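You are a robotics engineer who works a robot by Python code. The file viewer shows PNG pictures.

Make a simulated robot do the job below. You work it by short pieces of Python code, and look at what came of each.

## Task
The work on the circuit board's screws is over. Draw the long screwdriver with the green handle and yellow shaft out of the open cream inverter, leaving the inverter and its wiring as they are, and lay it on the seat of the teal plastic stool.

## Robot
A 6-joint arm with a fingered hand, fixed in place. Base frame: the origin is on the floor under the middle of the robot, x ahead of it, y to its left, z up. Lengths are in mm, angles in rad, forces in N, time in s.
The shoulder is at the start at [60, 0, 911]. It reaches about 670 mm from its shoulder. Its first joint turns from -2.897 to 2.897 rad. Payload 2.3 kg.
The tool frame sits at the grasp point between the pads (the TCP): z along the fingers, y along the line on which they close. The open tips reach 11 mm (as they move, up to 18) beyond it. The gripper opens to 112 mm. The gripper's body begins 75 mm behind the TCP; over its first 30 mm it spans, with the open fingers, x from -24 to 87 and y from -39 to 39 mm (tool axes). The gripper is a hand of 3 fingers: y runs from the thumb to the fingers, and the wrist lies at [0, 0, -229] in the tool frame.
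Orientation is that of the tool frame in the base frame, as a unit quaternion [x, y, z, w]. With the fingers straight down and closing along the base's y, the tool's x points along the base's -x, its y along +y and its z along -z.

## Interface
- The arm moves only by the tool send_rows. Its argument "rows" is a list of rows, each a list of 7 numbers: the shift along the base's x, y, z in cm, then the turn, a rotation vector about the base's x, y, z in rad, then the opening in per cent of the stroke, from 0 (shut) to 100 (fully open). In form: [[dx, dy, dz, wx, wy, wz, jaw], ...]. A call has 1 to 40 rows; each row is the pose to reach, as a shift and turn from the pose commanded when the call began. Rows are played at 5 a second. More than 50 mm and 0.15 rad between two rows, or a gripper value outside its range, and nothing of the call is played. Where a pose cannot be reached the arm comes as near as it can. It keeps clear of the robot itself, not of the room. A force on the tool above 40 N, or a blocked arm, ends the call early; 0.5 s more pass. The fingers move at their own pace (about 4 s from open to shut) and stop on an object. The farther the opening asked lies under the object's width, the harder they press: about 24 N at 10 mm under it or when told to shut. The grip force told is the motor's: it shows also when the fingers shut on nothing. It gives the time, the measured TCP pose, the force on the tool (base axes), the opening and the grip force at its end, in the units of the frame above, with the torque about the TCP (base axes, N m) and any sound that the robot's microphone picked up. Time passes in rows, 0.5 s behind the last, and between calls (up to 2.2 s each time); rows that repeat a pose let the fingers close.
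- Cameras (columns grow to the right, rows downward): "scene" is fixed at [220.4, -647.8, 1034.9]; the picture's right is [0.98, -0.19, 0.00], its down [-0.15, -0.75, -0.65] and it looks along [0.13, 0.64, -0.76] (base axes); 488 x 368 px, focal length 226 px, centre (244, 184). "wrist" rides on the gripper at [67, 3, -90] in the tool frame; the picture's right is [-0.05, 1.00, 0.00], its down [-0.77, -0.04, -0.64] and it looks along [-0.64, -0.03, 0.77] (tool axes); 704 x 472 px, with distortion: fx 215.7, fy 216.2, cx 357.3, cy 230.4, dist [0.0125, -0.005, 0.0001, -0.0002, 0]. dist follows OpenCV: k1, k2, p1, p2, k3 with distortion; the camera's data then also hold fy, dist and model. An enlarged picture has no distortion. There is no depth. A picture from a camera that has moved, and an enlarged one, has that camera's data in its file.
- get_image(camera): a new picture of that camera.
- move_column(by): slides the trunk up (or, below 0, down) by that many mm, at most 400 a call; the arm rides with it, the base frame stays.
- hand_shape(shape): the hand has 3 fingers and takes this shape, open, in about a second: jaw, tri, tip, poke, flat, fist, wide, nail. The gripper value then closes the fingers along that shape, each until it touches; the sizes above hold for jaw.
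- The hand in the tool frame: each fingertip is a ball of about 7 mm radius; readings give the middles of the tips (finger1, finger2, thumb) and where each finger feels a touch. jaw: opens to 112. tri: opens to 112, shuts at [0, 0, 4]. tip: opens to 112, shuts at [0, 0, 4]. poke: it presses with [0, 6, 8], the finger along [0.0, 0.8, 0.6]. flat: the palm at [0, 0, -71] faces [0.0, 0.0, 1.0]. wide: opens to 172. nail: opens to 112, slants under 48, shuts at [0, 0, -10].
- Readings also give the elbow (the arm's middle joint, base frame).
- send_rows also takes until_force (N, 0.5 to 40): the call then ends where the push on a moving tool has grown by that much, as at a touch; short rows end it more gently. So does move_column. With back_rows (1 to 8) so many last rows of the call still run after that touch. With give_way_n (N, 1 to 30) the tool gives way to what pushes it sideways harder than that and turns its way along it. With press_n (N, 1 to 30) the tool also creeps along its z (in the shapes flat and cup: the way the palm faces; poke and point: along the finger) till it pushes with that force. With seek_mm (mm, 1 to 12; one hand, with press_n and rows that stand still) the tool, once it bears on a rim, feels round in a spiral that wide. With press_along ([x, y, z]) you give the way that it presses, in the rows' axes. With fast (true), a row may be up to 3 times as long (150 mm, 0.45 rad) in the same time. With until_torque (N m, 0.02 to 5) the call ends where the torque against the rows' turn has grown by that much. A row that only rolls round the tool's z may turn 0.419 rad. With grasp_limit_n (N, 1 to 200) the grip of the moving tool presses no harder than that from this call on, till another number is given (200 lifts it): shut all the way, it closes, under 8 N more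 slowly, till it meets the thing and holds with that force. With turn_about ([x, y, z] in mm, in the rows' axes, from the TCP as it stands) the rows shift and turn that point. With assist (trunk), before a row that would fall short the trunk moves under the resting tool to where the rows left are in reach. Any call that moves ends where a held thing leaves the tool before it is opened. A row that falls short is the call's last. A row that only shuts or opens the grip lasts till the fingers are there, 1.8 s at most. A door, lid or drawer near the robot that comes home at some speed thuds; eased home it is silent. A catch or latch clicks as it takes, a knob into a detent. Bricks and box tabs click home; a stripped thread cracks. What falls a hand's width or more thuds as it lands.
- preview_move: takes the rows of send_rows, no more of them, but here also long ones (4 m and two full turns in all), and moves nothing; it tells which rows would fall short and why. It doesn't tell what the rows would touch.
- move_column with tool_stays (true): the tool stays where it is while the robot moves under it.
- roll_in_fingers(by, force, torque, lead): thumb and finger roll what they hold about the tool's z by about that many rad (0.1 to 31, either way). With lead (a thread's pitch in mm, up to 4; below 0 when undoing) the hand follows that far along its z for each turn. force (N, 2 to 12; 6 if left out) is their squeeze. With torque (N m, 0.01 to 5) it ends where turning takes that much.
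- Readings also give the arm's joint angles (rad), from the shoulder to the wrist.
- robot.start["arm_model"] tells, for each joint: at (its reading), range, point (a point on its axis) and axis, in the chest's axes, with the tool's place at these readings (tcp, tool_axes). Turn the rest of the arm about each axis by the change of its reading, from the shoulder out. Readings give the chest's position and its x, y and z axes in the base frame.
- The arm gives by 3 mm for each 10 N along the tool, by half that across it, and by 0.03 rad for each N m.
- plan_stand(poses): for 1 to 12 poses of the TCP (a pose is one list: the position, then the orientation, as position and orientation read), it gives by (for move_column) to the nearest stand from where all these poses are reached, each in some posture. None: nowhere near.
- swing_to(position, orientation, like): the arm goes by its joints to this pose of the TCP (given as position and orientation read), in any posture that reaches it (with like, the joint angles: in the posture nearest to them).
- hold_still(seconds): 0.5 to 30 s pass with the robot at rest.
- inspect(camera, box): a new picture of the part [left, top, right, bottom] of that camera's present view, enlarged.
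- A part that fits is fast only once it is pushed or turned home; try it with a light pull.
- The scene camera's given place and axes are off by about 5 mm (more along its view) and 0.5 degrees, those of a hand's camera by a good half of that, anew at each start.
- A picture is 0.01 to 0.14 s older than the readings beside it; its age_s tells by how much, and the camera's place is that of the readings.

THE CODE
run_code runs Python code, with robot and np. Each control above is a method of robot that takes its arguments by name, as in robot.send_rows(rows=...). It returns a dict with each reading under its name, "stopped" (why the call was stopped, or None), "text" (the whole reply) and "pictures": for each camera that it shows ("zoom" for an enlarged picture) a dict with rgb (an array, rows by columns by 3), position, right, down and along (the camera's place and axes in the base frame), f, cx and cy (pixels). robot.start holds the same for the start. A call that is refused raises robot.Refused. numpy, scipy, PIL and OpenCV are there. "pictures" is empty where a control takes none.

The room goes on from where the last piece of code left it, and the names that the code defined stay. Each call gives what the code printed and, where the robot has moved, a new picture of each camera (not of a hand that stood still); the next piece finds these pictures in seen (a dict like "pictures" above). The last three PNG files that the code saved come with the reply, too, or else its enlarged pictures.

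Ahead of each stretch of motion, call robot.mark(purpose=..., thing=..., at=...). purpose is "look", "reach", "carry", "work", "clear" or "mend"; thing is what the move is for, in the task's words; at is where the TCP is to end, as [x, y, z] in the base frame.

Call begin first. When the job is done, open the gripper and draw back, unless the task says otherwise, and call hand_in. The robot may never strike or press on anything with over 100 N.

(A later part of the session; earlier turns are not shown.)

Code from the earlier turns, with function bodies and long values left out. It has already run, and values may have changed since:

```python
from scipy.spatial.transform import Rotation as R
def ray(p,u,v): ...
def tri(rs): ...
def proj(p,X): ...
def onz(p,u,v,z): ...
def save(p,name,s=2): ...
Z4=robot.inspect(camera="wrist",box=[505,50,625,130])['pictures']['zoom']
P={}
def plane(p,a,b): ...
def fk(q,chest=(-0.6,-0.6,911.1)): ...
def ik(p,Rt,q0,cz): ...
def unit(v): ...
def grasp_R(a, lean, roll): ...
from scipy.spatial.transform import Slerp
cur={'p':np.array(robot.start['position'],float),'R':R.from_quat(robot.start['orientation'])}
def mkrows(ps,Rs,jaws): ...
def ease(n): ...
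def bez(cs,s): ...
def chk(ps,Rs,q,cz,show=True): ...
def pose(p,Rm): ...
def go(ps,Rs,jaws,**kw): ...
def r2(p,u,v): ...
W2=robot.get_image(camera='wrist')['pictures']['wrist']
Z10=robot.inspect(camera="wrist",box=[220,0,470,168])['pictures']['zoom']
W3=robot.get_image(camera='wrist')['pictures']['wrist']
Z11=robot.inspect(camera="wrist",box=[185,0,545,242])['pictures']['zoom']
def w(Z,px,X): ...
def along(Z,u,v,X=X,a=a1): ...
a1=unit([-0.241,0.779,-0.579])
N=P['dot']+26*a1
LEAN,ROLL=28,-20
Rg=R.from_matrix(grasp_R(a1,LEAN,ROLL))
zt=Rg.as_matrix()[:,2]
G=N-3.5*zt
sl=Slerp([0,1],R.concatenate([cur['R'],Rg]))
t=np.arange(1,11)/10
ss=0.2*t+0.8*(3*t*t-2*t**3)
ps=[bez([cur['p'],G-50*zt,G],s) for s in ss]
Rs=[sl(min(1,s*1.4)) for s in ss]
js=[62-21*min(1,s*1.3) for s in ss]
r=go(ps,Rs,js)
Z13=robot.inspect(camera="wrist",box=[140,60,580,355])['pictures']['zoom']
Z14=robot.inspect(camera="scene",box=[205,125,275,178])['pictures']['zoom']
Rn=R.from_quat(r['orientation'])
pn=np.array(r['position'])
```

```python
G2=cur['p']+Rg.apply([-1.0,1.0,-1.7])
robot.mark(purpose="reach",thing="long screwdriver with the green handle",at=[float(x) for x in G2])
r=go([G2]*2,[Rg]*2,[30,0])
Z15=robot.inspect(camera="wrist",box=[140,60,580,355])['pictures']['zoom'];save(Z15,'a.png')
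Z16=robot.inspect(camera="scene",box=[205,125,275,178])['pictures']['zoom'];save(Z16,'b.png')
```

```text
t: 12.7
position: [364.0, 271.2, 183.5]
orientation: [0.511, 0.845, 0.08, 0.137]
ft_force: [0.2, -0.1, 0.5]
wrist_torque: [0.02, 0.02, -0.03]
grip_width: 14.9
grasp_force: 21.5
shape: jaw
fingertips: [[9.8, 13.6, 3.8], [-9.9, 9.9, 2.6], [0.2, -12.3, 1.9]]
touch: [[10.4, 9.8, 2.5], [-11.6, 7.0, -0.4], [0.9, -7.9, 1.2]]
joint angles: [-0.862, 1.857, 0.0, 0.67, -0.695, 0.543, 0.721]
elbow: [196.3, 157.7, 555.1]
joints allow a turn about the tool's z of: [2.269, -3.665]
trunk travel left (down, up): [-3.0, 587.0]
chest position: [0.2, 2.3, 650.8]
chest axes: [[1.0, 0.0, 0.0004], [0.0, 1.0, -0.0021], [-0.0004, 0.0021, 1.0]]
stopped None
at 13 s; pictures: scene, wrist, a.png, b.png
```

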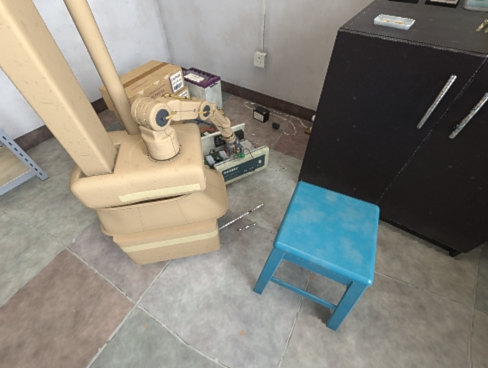

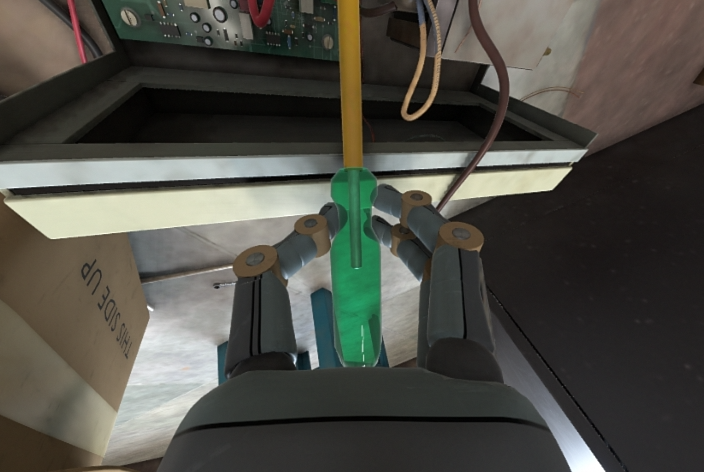

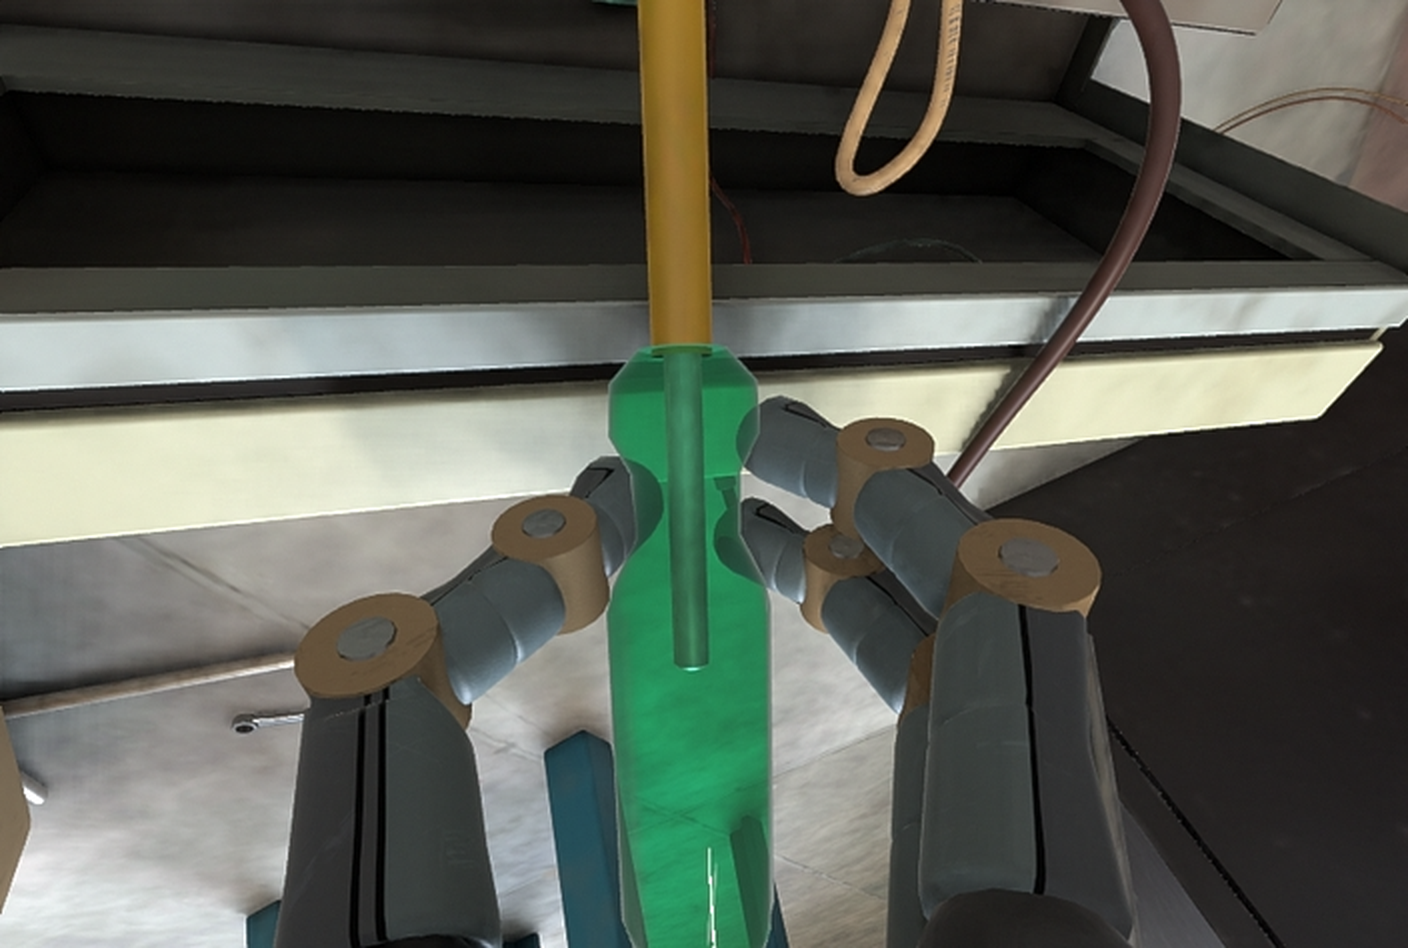

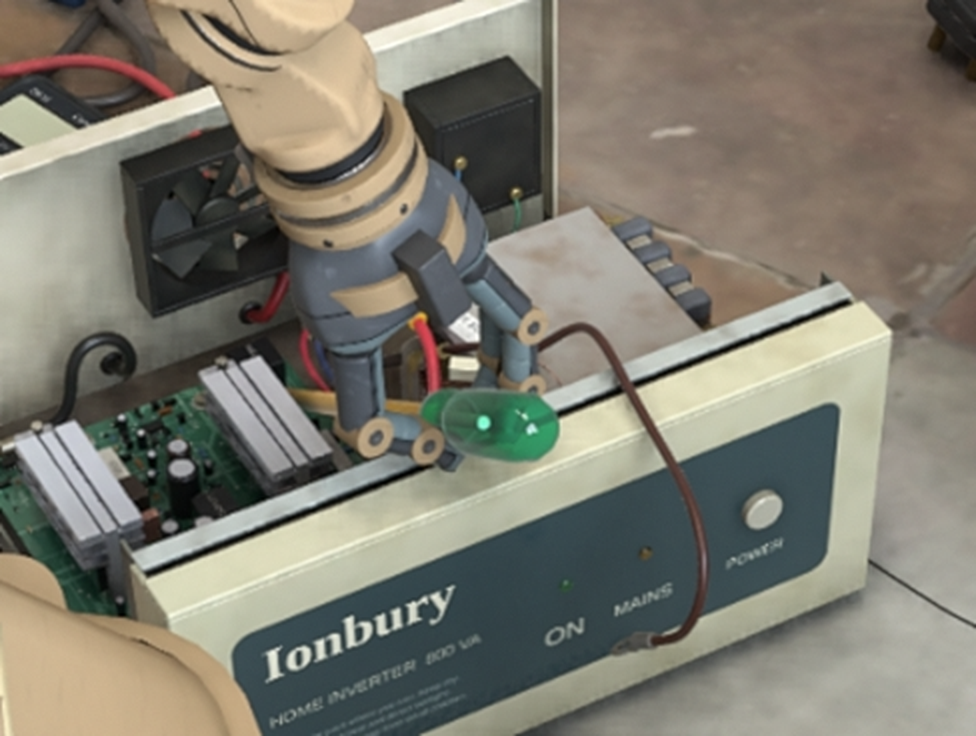

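```python
up=unit(np.array([0,0,1.])-a1*a1[2])
def drawpose(d):
    return G2-a1*d+up*(0.1*d), R.from_matrix(grasp_R(a1,LEAN,-20+20*np.clip((d-10)/130,0,1)))
ds=np.arange(10,261,25.)
pp=[drawpose(d) for d in ds]
q=chk([p for p,_ in pp],[x for _,x in pp],r['joint angles'],651)
print(robot.preview_move(rows=mkrows([p for p,_ in pp],[x for _,x in pp],[0]*len(pp)))['text'])
```

```text
[366. 264. 192.] [-0.85  1.79  0.    0.79 -0.76  0.49  0.8 ] 0.0
[372. 246. 208.] [-0.79  1.69  0.    0.92 -0.67  0.49  0.71] 0.0
[378. 228. 225.] [-0.73  1.6   0.    1.   -0.57  0.52  0.58] 0.0
[383. 210. 241.] [-0.67  1.53  0.    1.05 -0.49  0.59  0.44] 0.0
[389. 192. 258.] [-0.62  1.48  0.    1.07 -0.44  0.67  0.32] 0.0
[394. 174. 274.] [-0.56  1.43  0.    1.07 -0.41  0.78  0.21] 0.0
[400. 156. 291.] [-0.51  1.36  0.    1.15 -0.41  0.78  0.17] 0.0
[406. 138. 307.] [-0.46  1.28  0.    1.23 -0.41  0.76  0.13] 0.0
[411. 120. 324.] [-0.41  1.21  0.    1.3  -0.41  0.76  0.08] 0.0
[417. 102. 340.] [-0.36  1.15  0.    1.35 -0.41  0.77  0.03] 0.0
[422.  83. 357.] [-0.31  1.09  0.    1.38 -0.41  0.79 -0.04] 0.0
every row is in reach
fingertips at the last pose, as now bent (base frame): [[433.0, 95.0, 350.0], [435.0, 75.0, 354.0], [411.0, 79.0, 354.0]]
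at 13 s; pictures: scene, wrist
```

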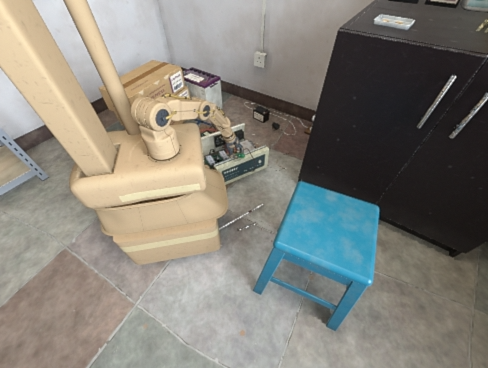

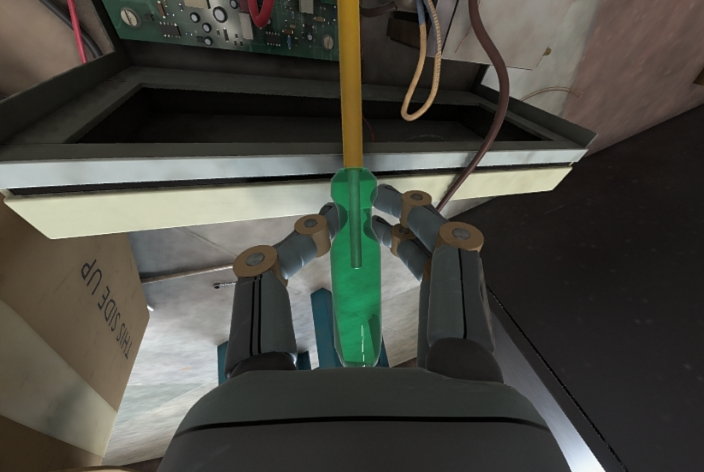

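```python
def drawpose(d):
    return G2-a1*d+up*(0.1*d), R.from_matrix(grasp_R(a1,LEAN,-20+15*np.clip((d-20)/170,0,1)))
robot.mark(purpose="work",thing="draw the long screwdriver out of the inverter",at=[float(x) for x in drawpose(265)[0]])
pp=[drawpose(d) for d in np.arange(5,81,5.)]
r=go([p for p,_ in pp],[x for _,x in pp],[0]*len(pp),until_force=8)
Z17=robot.inspect(camera="wrist",box=[140,60,580,355])['pictures']['zoom'];save(Z17,'a.png')
Z18=robot.inspect(camera="scene",box=[205,125,275,178])['pictures']['zoom'];save(Z18,'b.png')
```

```text
t: 16.3
position: [383.2, 212.9, 236.0]
orientation: [0.534, 0.836, 0.05, 0.115]
ft_force: [0.7, 0.0, -0.3]
wrist_torque: [0.01, 0.01, 0.01]
grip_width: 14.3
grasp_force: 24.0
shape: jaw
fingertips: [[9.8, 13.6, 3.8], [-9.7, 7.3, 2.4], [0.2, -12.3, 1.9]]
touch: [[9.7, 10.2, 3.2], [-11.0, 8.6, -0.8], [1.2, -8.0, -0.4]]
joint angles: [-0.689, 1.494, 0.0, 1.216, -0.719, 0.368, 0.749]
elbow: [240.2, 147.8, 639.2]
joints allow a turn about the tool's z of: [2.269, -3.665]
trunk travel left (down, up): [-3.0, 587.0]
chest position: [0.4, 2.2, 650.8]
chest axes: [[1.0, 0.0, 0.0002], [0.0, 1.0, -0.002], [-0.0002, 0.002, 1.0]]
stopped None
at 16 s; pictures: scene, wrist, a.png, b.png
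```

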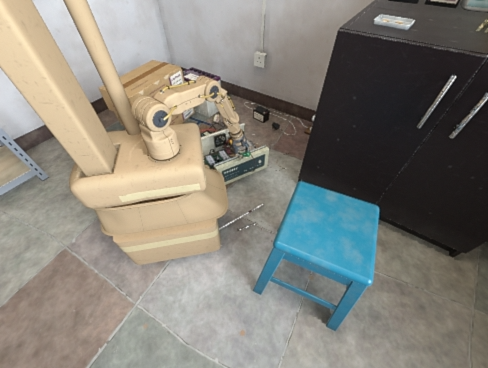

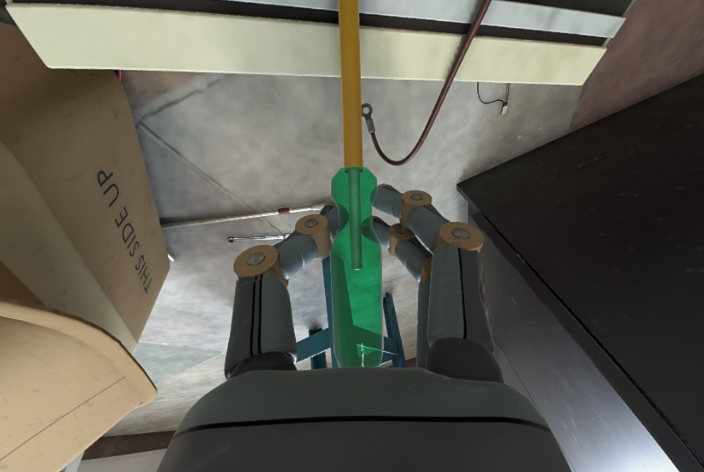

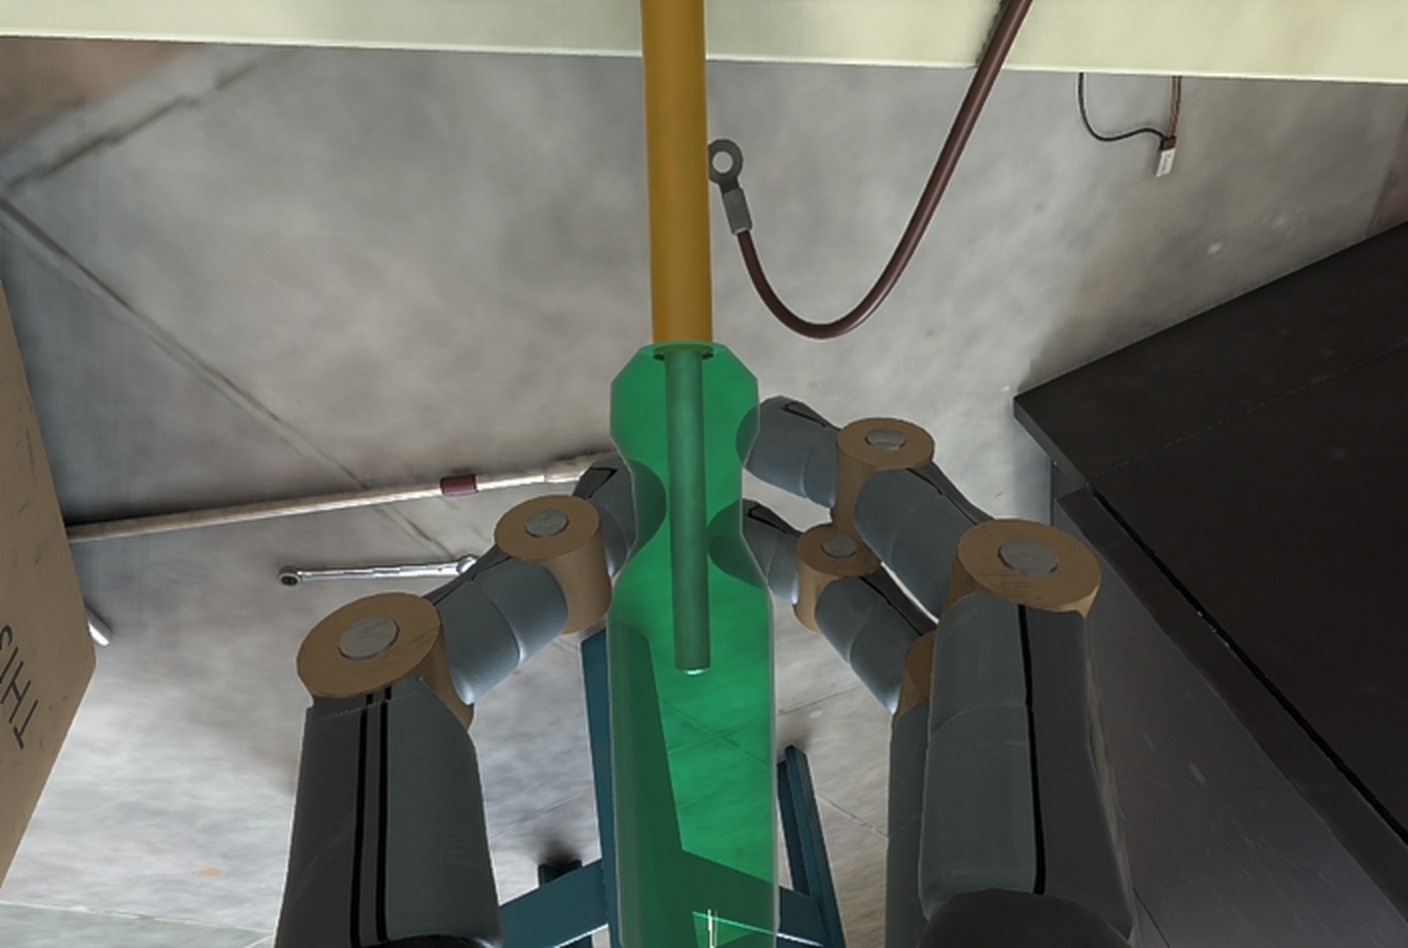

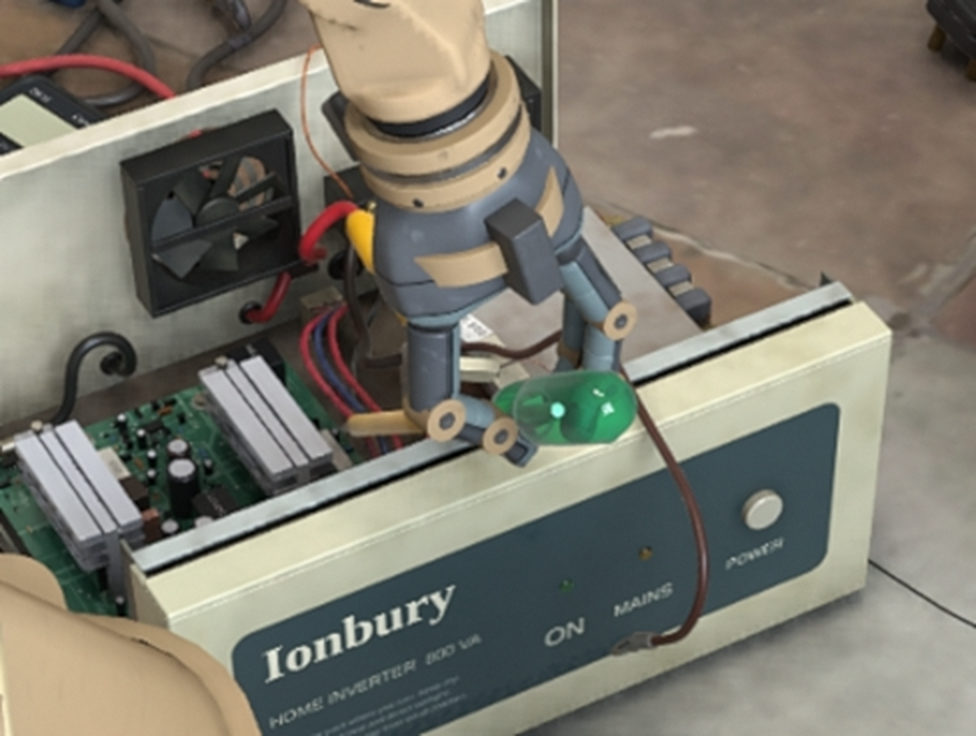

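```python
h=robot.hold_still(seconds=1.0);print(h['text'])
Z19=robot.inspect(camera="wrist",box=[140,60,580,355])['pictures']['zoom']
Z20=robot.inspect(camera="wrist",box=[275,160,435,267])['pictures']['zoom'];save(Z20,'a.png')
Z21=robot.inspect(camera="scene",box=[222,140,258,167])['pictures']['zoom'];save(Z21,'b.png')
def edges(Z,kind,rows_):
    im=Z['rgb'].astype(float);out=[]
    if kind=='y': m=(im[...,0]-im[...,2])/(im.sum(2)+1)
    else: m=(im[...,1]-im[...,0])/(im.sum(2)+1)
    for v in rows_:
        l=m[v-1:v+2].mean(0);c=280+np.argmax(np.convolve(l[280:420],np.ones(15),'same'));th=0.25 if kind=='y' else 0.05
        i=c
        while l[i]>th:i-=1
        j=c
        while l[j]>th:j+=1
        out.append((v,i+(th-l[i])/(l[i+1]-l[i]),j-(th-l[j])/(l[j-1]-l[j])))
    return np.array(out)
for Z in (Z13,Z15,Z17,Z19):
    e=edges(Z,'y',[5,40,80,120,160]);g=edges(Z,'g',[320,350,380,410]);print((e[:,2]-e[:,1]).round(1),(g[:,2]-g[:,1]).round(1))
```

```text
t: 17.3
position: [383.0, 213.0, 235.9]
orientation: [0.535, 0.836, 0.049, 0.116]
ft_force: [-0.7, 0.0, -0.7]
mean force: [0.31, 0.13, -0.6]
wrist_torque: [-0.03, -0.01, -0.01]
grip_width: 14.3
grasp_force: 24.3
shape: jaw
fingertips: [[9.8, 13.6, 3.8], [-9.7, 7.3, 2.4], [0.2, -12.3, 1.9]]
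touch: [[10.0, 10.2, 2.8], [-11.1, 7.8, -0.5], [0.7, -8.1, 0.1]]
joint angles: [-0.691, 1.496, 0.0, 1.215, -0.719, 0.37, 0.749]
elbow: [236.4, 146.6, 639.4]
trunk travel left (down, up): [-3.0, 587.0]
chest position: [0.3, 2.2, 650.8]
chest axes: [[1.0, 0.0, 0.0003], [0.0, 1.0, -0.002], [-0.0003, 0.002, 1.0]]
[30.8 30.8 30.1 29.4 28.5] [79.3 77.9 76.7 75.1]
[31.5 30.8 30.3 30.4 29. ] [ 81.3  79.8 113.6 110. ]
[29.8 29.  28.8 28.7 28.5] [95.  94.2 91.3 89. ]
[29.9 29.  28.7 28.6 28.5] [94.6 93.9 90.8 88.7]
at 17 s; pictures: scene, wrist, a.png, b.png
```

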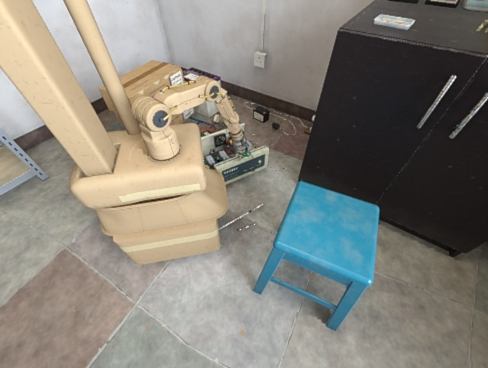

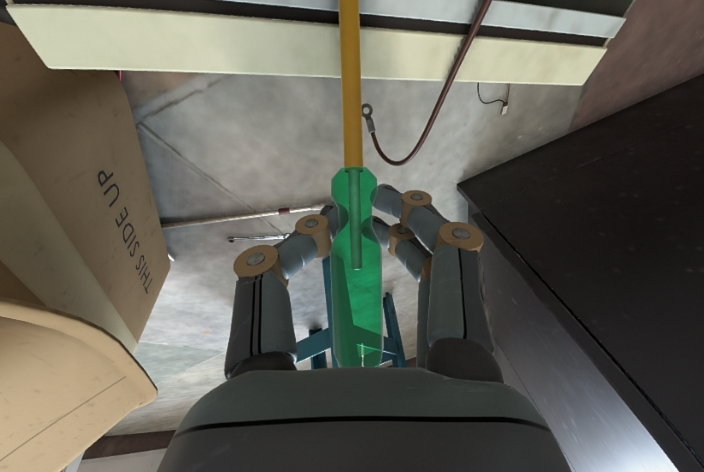

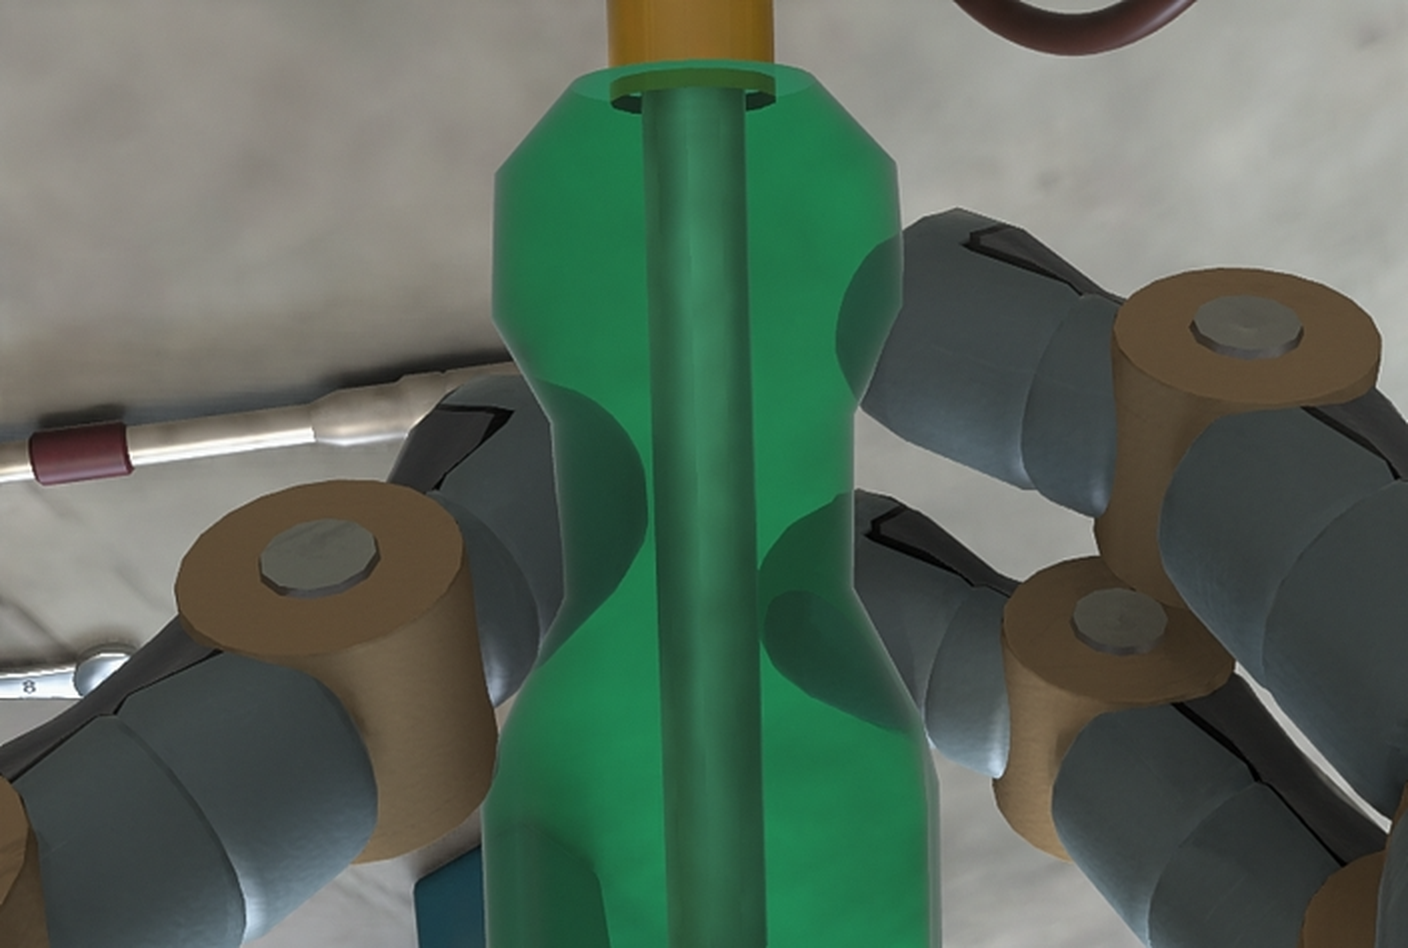

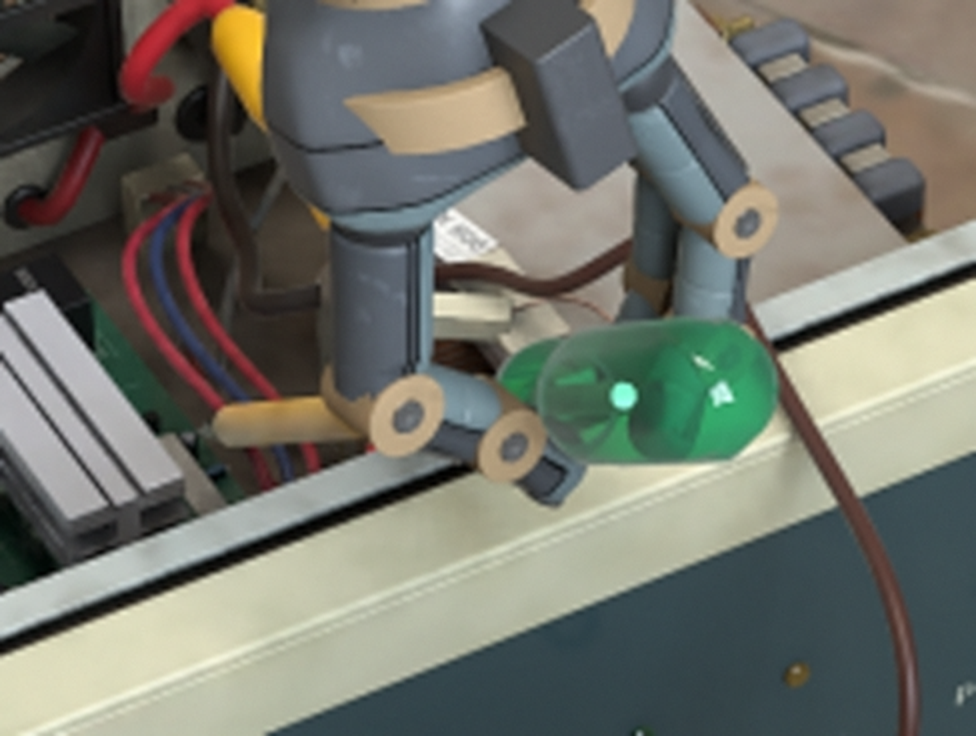

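```python
Rn=R.from_quat(h['orientation']);pn=np.array(h['position'])
def totool(X): return Rn.inv().apply(X-pn)
print(Z20['f'],Z19['f'],Z21['f'])
Xd=np.array([370.3,252.3,197.5])
print('dias',[round(w(Z11,px,Xd+s*a1),1) for px,s in((121,8),(80,26),(112,40),(46,52))],[round(w(Z13,px,Xd+s*a1),1) for px,s in((155,8),(105,26),(147,40),(59,50))])
print('s',[along(Z13,700,v,Xd) for v in (352,395,440,487,535,605,660)])
def bywidth(Z,ul,ur,v,D):
    z=Z['f']*2*D/(ur-ul);o,d=r2(Z,(ul+ur)/2,v);X=o+d*z/(d@Z['along']);return X
for nm,a in {'shaft':(609,774,50,9.8),'bulb':(493,902,305,25),'neck':(557,854,500,17.8),'body':(483,939,800,26.3)}.items(): print(nm,totool(bywidth(Z20,*a)).round(1))
for t_ in h['fingertips']:
    T=pn+Rn.apply(t_);print((proj(Z20,T)*2).round(),(proj(Z21,T)*2).round())
def onx(Z,u,v,x):
    o,d=r2(Z,u,v);o=totool(o);d=Rn.inv().apply(d);return (o+d*(x-o[0])/d[0]).round(1)
print('joints',onx(Z20,1247,328,18.5),onx(Z20,1120,625,-1.2),onx(Z20,320,565,9.5))
```

```text
950.5 347.4 3063.4
dias [np.float64(26.1), np.float64(17.0), np.float64(23.5), np.float64(9.6)] [np.float64(26.3), np.float64(17.3), np.float64(23.6), np.float64(9.3)]
s [np.float64(50.5), np.float64(43.9), np.float64(36.8), np.float64(29.2), np.float64(21.3), np.float64(9.2), np.float64(-0.6)]
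shaft [21.4  0.3 16.5]
bulb [ 8.1 -0.   9.8]
neck [0.1 0.1 0.4]
body [-10.7  -0.  -14. ]
[930. 321.] [586. 373.]
[826. 603.] [616. 430.]
[501. 492.] [506. 462.]
joints [ 18.5  27.2 -12.7] [ -1.2  23.1 -11. ] [  9.5 -18.6 -17. ]
at 17 s; pictures: none, as the robot has not moved
```

```python
o5,n5=plane(Z17,(673/2,0),(695/2,900/2))
off=np.array([553-506,474-462])
def onplane(Z,u,v,o5,n5):
    o,d=r2(Z,u,v);return o+d*((o5-o)@n5)/(d@n5)
Nn=pn+Rn.apply([2,0,-3.5])
print('neck',Nn, 'dot pred',proj(Z21,pn+Rn.apply([-19.5,0,-18]))*2)
o,d=r2(Z21,203-40,430-5)
for L in (220,240,260,280):
    b=(o-Nn)@d;c=(o-Nn)@(o-Nn)-L*L;T=o+d*(-b+np.sqrt(b*b-c));a=unit(T-Nn)
    J=Xd+52*a1;s=(J-Nn)@a
    print(L,T.round(),a.round(3),np.degrees(np.arcsin(a[2])).round(1),'offplane',((T-o5)@n5).round(1),'over first rest',((Nn+s*a-J)@up).round(1),Rn.inv().apply(a).round(2))
print(np.degrees(np.arcsin(a1[2])))
for Z,px in((Z13,(693,352)),(Z11,(674,305))): print(r2(Z,*px))
print('junction',tri([r2(Z13,693,353),r2(Z11,674,305),r2(Z10,711,345)]),Xd+50*a1)
print('lip inner edge corner',tri([r2(Z13,1400,290),ray(W3,558,65),ray(W2,503,53)]))
```

```text
neck [381.33605833 214.95753353 239.006342  ] dot pred [588.48375778 397.31638453]
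220 [324. 375. 100.] [-0.259  0.729 -0.634] -39.3 offplane 14.8 over first rest 3.8 [ 0.85 -0.05  0.52]
240 [326. 391.  85.] [-0.231  0.733 -0.64 ] -39.8 offplane 9.9 over first rest 2.9 [ 0.85 -0.03  0.53]
260 [327. 406.  71.] [-0.207  0.735 -0.645] -40.2 offplane 5.1 over first rest 2.2 [ 0.84 -0.    0.54]
280 [329. 421.  57.] [-0.187  0.738 -0.649] -40.5 offplane 0.4 over first rest 1.6 [0.83 0.01 0.55]
-35.37692304390674
(array([308.4, 334.6, 260.9]), array([ 0.44513208, -0.37394227, -0.81364894]))
(array([316.2, 313. , 378.8]), array([ 0.19576803, -0.10037788, -0.97549944]))
junction (array([357.8233012 , 291.90863682, 169.7278233 ]), [0.8261330621171675, 0.5274422647517548, 0.8805962160301358]) [358.25098195 291.24682596 168.55235914]
lip inner edge corner (array([530.51866434, 360.03235608, 158.61994597]), [8.063370940377435, 4.184810827712615, 3.9939025145785783])
at 17 s; pictures: none, as the robot has not moved
```

```python
def backpose(d):
    k=np.clip((80-d)/20,0,1)
    lift=8*(1-k)+k*(-2.0*min(1,d/25))
    return G2-a1*d+up*lift, R.from_matrix(grasp_R(a1,LEAN-4.5*k,-14.7-9.3*(80-d)/80))
pp=[backpose(d) for d in [77,74,70,66,62,57,52,47,42,37,32,27,22,17,12,8,4,1.5,0.3]]
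q=chk([p for p,_ in pp][::3],[x for _,x in pp][::3],h['joint angles'],651)
pv=robot.preview_move(rows=mkrows([p for p,_ in pp],[x for _,x in pp],[0]*len(pp)))['text'];print(pv)
if pv.startswith('every'):
    robot.mark(purpose="mend",thing="long screwdriver, drooping in the grip: rest it to grip anew",at=[float(x) for x in pp[-1][0]])
    r=go([p for p,_ in pp],[x for _,x in pp],[0]*len(pp),until_force=3)
    Z22=robot.inspect(camera="wrist",box=[140,60,580,355])['pictures']['zoom'];save(Z22,'a.png')
    Z23=robot.inspect(camera="scene",box=[205,125,275,178])['pictures']['zoom'];save(Z23,'b.png')
```

```text
[382. 215. 235.] [-0.71  1.52  0.    1.18 -0.76  0.4   0.79] 0.0
[380. 221. 224.] [-0.76  1.58  0.    1.1  -0.86  0.45  0.88] 0.0
[377. 230. 213.] [-0.8   1.65  0.    1.01 -0.92  0.49  0.94] 0.0
[373. 242. 205.] [-0.84  1.71  0.    0.93 -0.94  0.51  0.97] 0.0
[370. 253. 196.] [-0.87  1.77  0.    0.84 -0.95  0.53  0.98] 0.0
[366. 265. 189.] [-0.91  1.84  0.    0.72 -0.95  0.57  0.96] 0.0
[364. 271. 185.] [-0.93  1.89  0.    0.64 -0.94  0.6   0.94] 0.0
every row is in reach
fingertips at the last pose, as now bent (base frame): [[373.0, 286.0, 183.0], [376.0, 265.0, 186.0], [355.0, 264.0, 178.0]]
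t: 22.2
position: [363.6, 269.7, 183.3]
orientation: [0.495, 0.844, 0.083, 0.188]
ft_force: [0.3, 1.3, -0.7]
wrist_torque: [0.08, 0.01, 0.02]
grip_width: 13.3
grasp_force: 24.2
shape: jaw
fingertips: [[10.3, 12.5, 3.0], [-9.7, 7.3, 2.4], [0.2, -12.3, 1.9]]
touch: [[10.5, 10.0, 2.1], [-12.2, 7.1, 0.3], [1.3, -8.0, 1.4]]
joint angles: [-0.918, 1.878, 0.0, 0.672, -0.941, 0.585, 0.944]
elbow: [185.6, 165.0, 555.1]
joints allow a turn about the tool's z of: [1.92, -4.014]
trunk travel left (down, up): [-3.0, 587.0]
chest position: [0.2, 2.3, 650.8]
chest axes: [[1.0, 0.0, 0.0005], [0.0, 1.0, -0.0021], [-0.0005, 0.0021, 1.0]]
stopped None
at 22 s; pictures: scene, wrist, a.png, b.png
```

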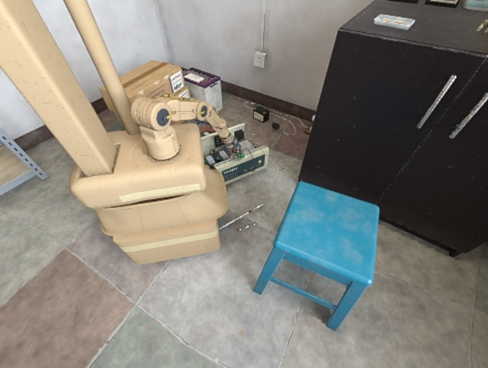

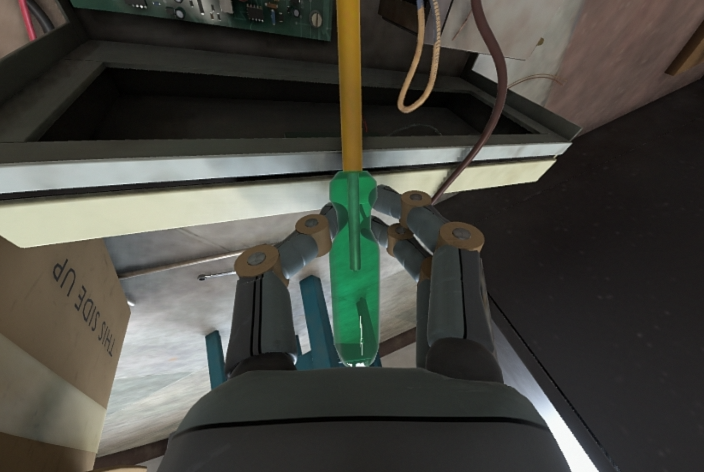

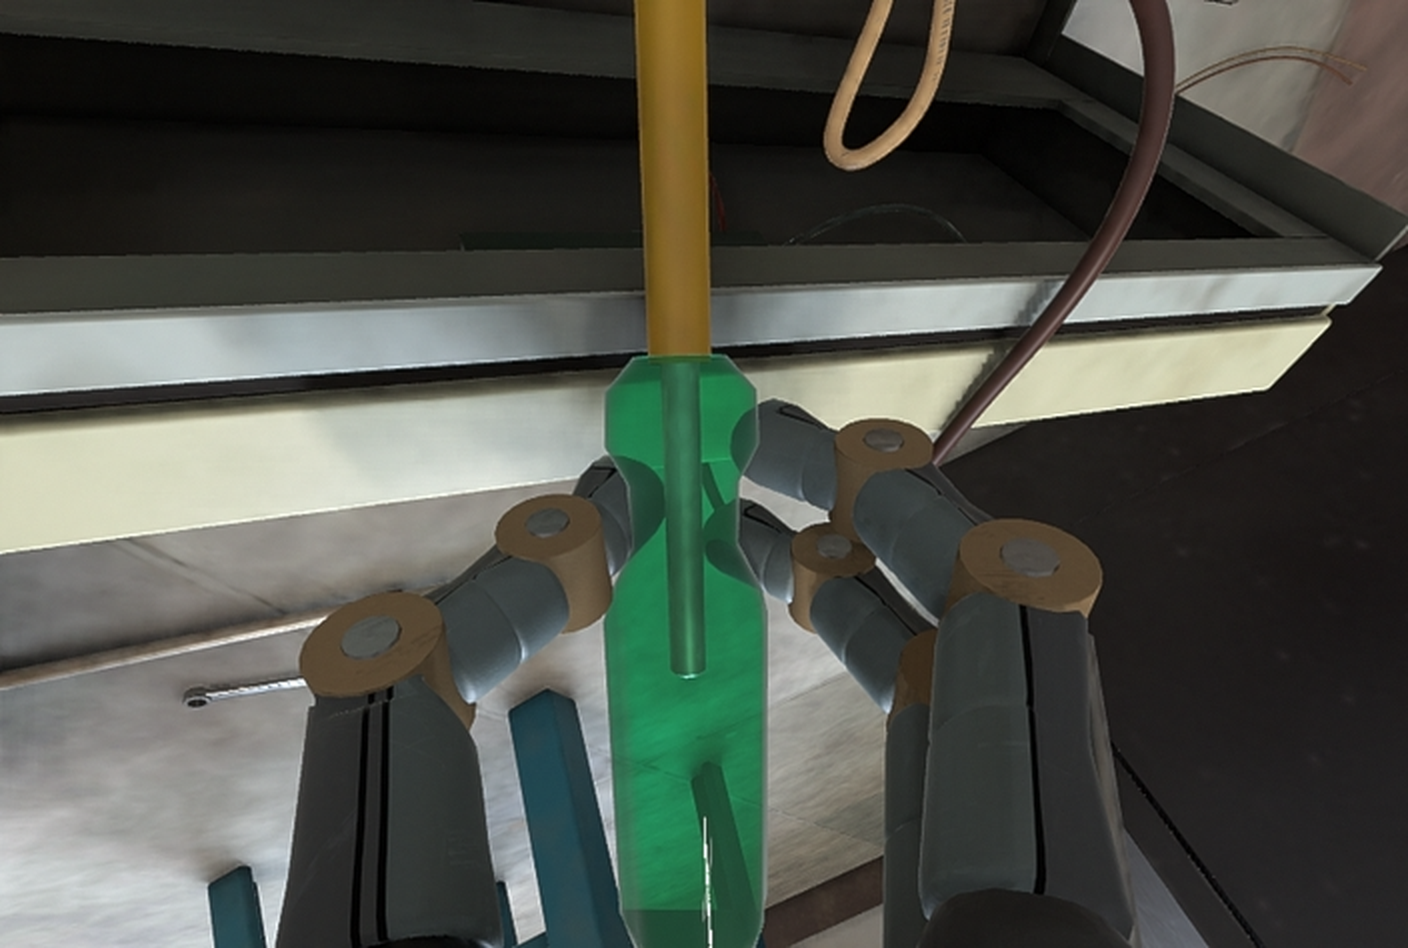

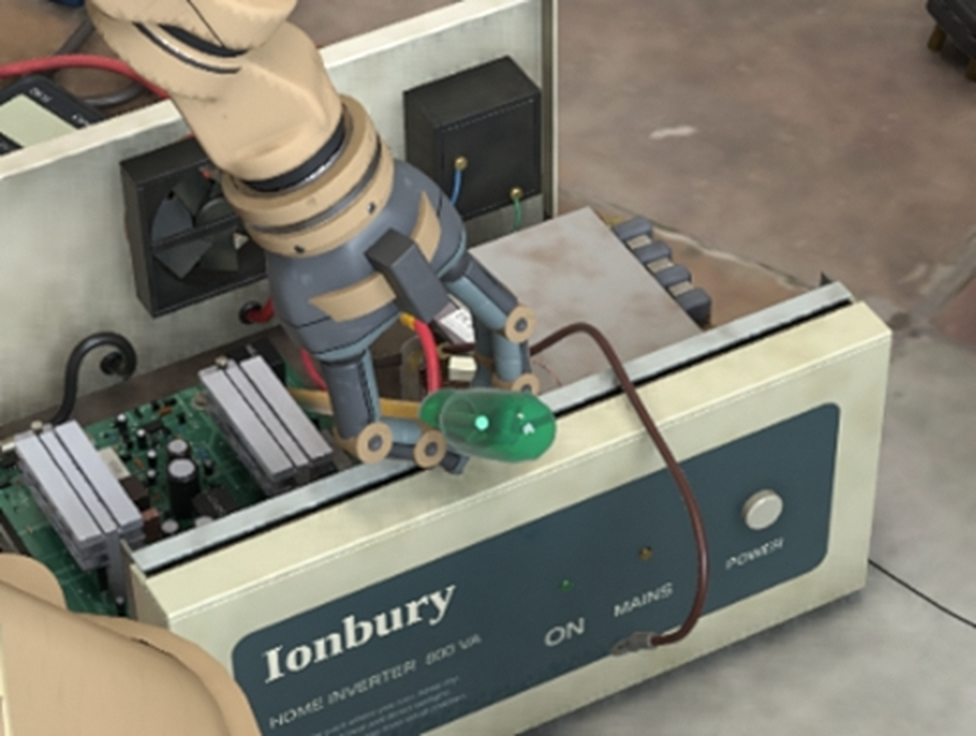

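```python
Xd=np.array([368.7,253.0,200.0])
LEAN=16
Rg2=R.from_matrix(grasp_R(a1,LEAN,-25));zt=Rg2.as_matrix()[:,2]
G3=Xd-4*a1-3.5*zt
p0=cur['p'].copy();R0=cur['R'];sl=Slerp([0,1],R.concatenate([R0,Rg2]))
ss=[0,0.15,0.4,0.7,0.92,1]
ps=[bez([p0,p0+7*(Rg2.apply([0.27,0,-0.96])),G3],s) for s in ss];Rs=[sl(s) for s in ss];js=[36,38,38,38,38,38]
q=chk(ps,Rs,r['joint angles'],651)
pv=robot.preview_move(rows=mkrows(ps,Rs,js))['text'];print(pv)
if pv.startswith('every'):
    robot.mark(purpose="mend",thing="long screwdriver: grip its green handle anew",at=[float(x) for x in G3])
    r=go(ps,Rs,js)
    Z24=robot.inspect(camera="wrist",box=[140,60,580,355])['pictures']['zoom'];save(Z24,'a.png')
    Z25=robot.inspect(camera="scene",box=[222,140,258,167])['pictures']['zoom'];save(Z25,'b.png')
    Rn=R.from_quat(r['orientation']);pn=np.array(r['position'])
    for t_ in r['fingertips']:
        T=pn+Rn.apply(t_);print(T.round(1),(proj(Z24,T)*2).round(),(proj(Z25,T)*2).round())
```

```text
[364. 271. 185.] [-0.93  1.89  0.    0.64 -0.94  0.6   0.94] 0.0
[363. 272. 187.] [-0.94  1.9   0.    0.63 -0.95  0.63  0.94] 0.0
[363. 269. 191.] [-0.96  1.89  0.    0.64 -1.    0.67  0.97] 0.0
[364. 262. 197.] [-0.96  1.85  0.    0.72 -1.08  0.69  1.05] 0.0
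[367. 254. 203.] [-0.96  1.81  0.    0.8  -1.15  0.69  1.12] 0.0
[368. 250. 205.] [-0.96  1.79  0.    0.83 -1.17  0.69  1.15] 0.0
every row is in reach
fingertips at the last pose, as now bent (base frame): [[376.0, 264.0, 203.0], [380.0, 244.0, 208.0], [360.0, 243.0, 198.0]]
t: 24.9
position: [367.8, 250.1, 204.7]
orientation: [0.495, 0.83, 0.06, 0.248]
ft_force: [-0.5, 0.6, -0.2]
wrist_torque: [0.02, 0.0, 0.0]
grip_width: 41.8
grasp_force: 0.0
shape: jaw
fingertips: [[9.4, 27.5, 3.4], [-10.0, 29.0, 4.0], [-0.1, -29.7, 4.1]]
joint angles: [-0.955, 1.772, 0.0, 0.871, -1.206, 0.67, 1.196]
elbow: [186.4, 179.6, 577.6]
joints allow a turn about the tool's z of: [1.745, -4.189]
trunk travel left (down, up): [-3.0, 587.0]
chest position: [0.2, 2.3, 650.8]
chest axes: [[1.0, 0.0, 0.0005], [0.0, 1.0, -0.0022], [-0.0005, 0.0022, 1.0]]
stopped None
[387.6 271.4 207.9] [869. 440.] [522. 327.]
[396.5 255.6 214.8] [864. 534.] [581. 348.]
[346.2 234.5 190.9] [518. 500.] [353. 541.]
at 25 s; pictures: scene, wrist, a.png, b.png
```

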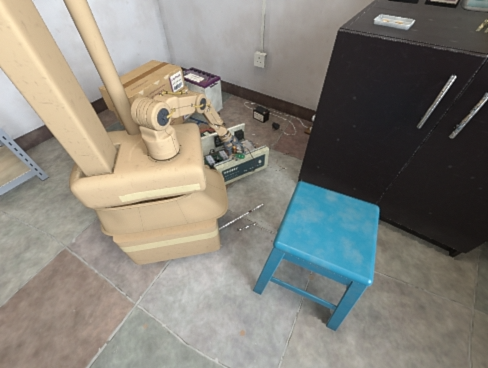

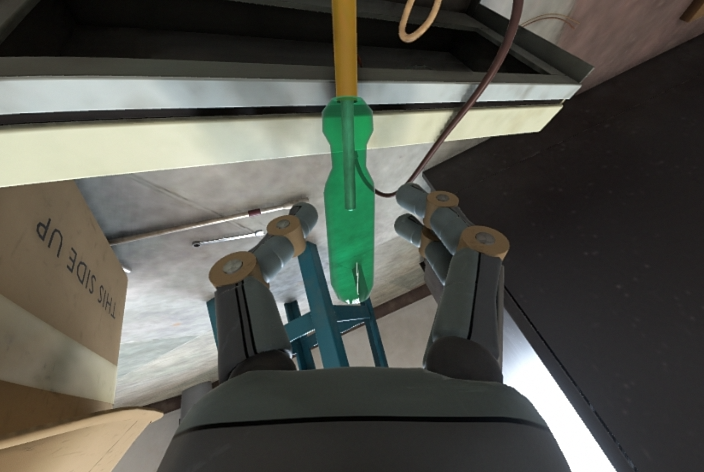

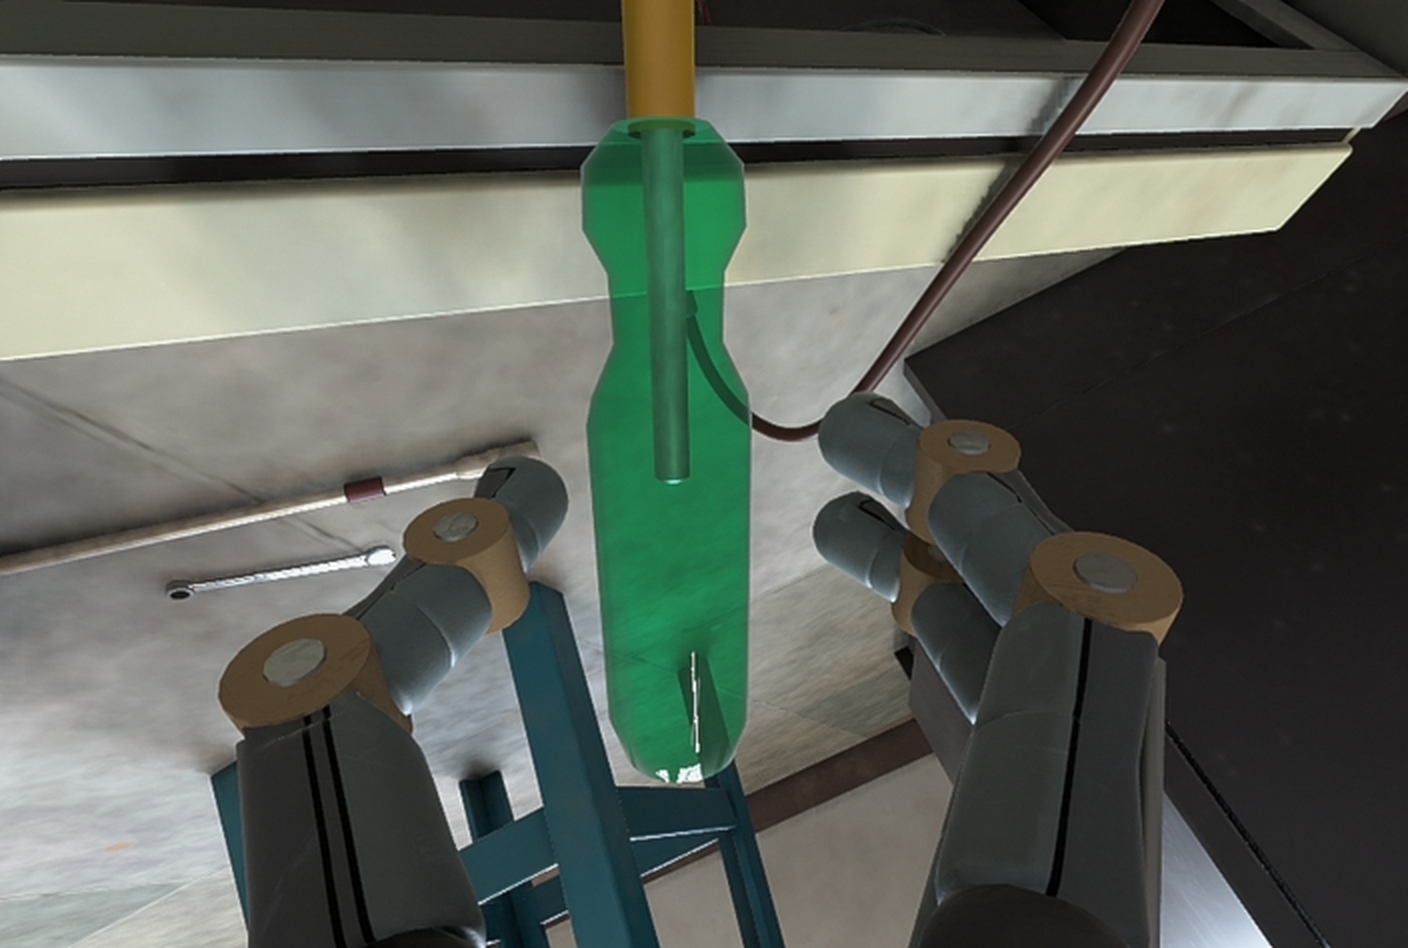

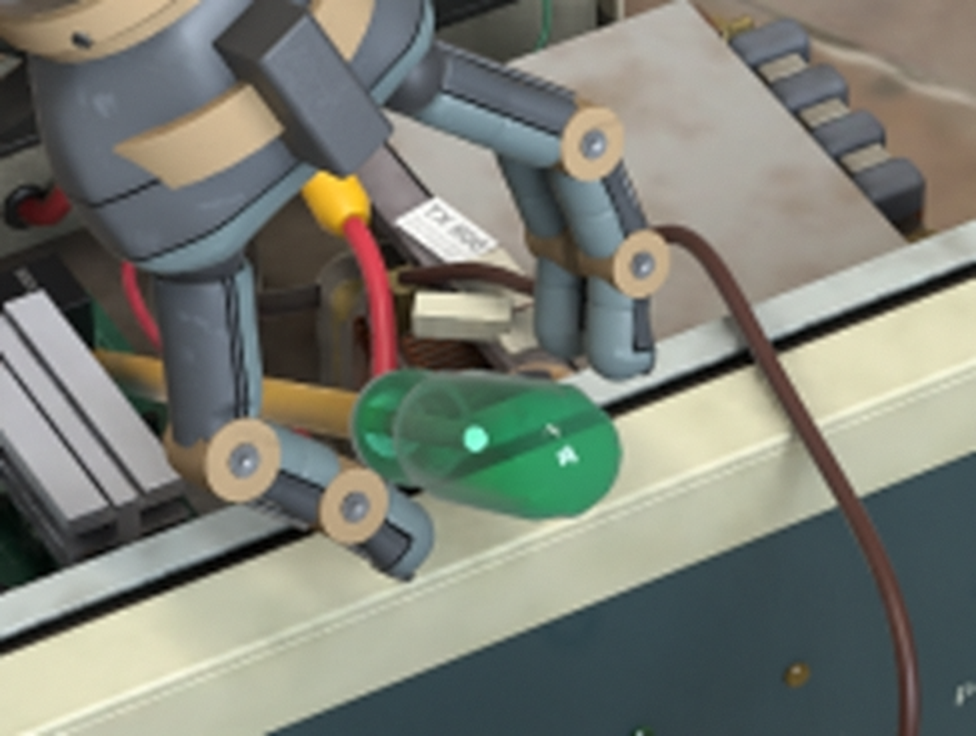

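```python
G4=cur['p']+Rg2.apply([0.4,-2.9,-1.8])
robot.mark(purpose="mend",thing="long screwdriver: grip its green handle anew",at=[float(x) for x in G4])
r=go([G4]*2,[Rg2]*2,[34,0])
Z26=robot.inspect(camera="wrist",box=[140,60,580,355])['pictures']['zoom'];save(Z26,'a.png')
Z27=robot.inspect(camera="scene",box=[222,140,258,167])['pictures']['zoom'];save(Z27,'b.png')
```

```text
t: 26.7
position: [364.2, 248.0, 204.4]
orientation: [0.495, 0.83, 0.06, 0.248]
ft_force: [0.6, -0.7, 0.1]
wrist_torque: [0.0, -0.03, -0.06]
grip_width: 21.2
grasp_force: 23.8
shape: jaw
fingertips: [[9.6, 17.2, 4.4], [-9.8, 17.3, 4.2], [-0.9, -15.9, 2.5]]
touch: [[10.3, 13.8, 4.0], [-10.5, 12.8, 4.0], [-0.3, -12.2, 2.5]]
joint angles: [-0.962, 1.756, 0.0, 0.908, -1.229, 0.661, 1.236]
elbow: [184.5, 182.0, 578.7]
joints allow a turn about the tool's z of: [1.745, -4.189]
trunk travel left (down, up): [-3.0, 587.0]
chest position: [0.2, 2.3, 650.8]
chest axes: [[1.0, 0.0, 0.0005], [0.0, 1.0, -0.0022], [-0.0005, 0.0022, 1.0]]
stopped None
at 27 s; pictures: scene, wrist, a.png, b.png
```

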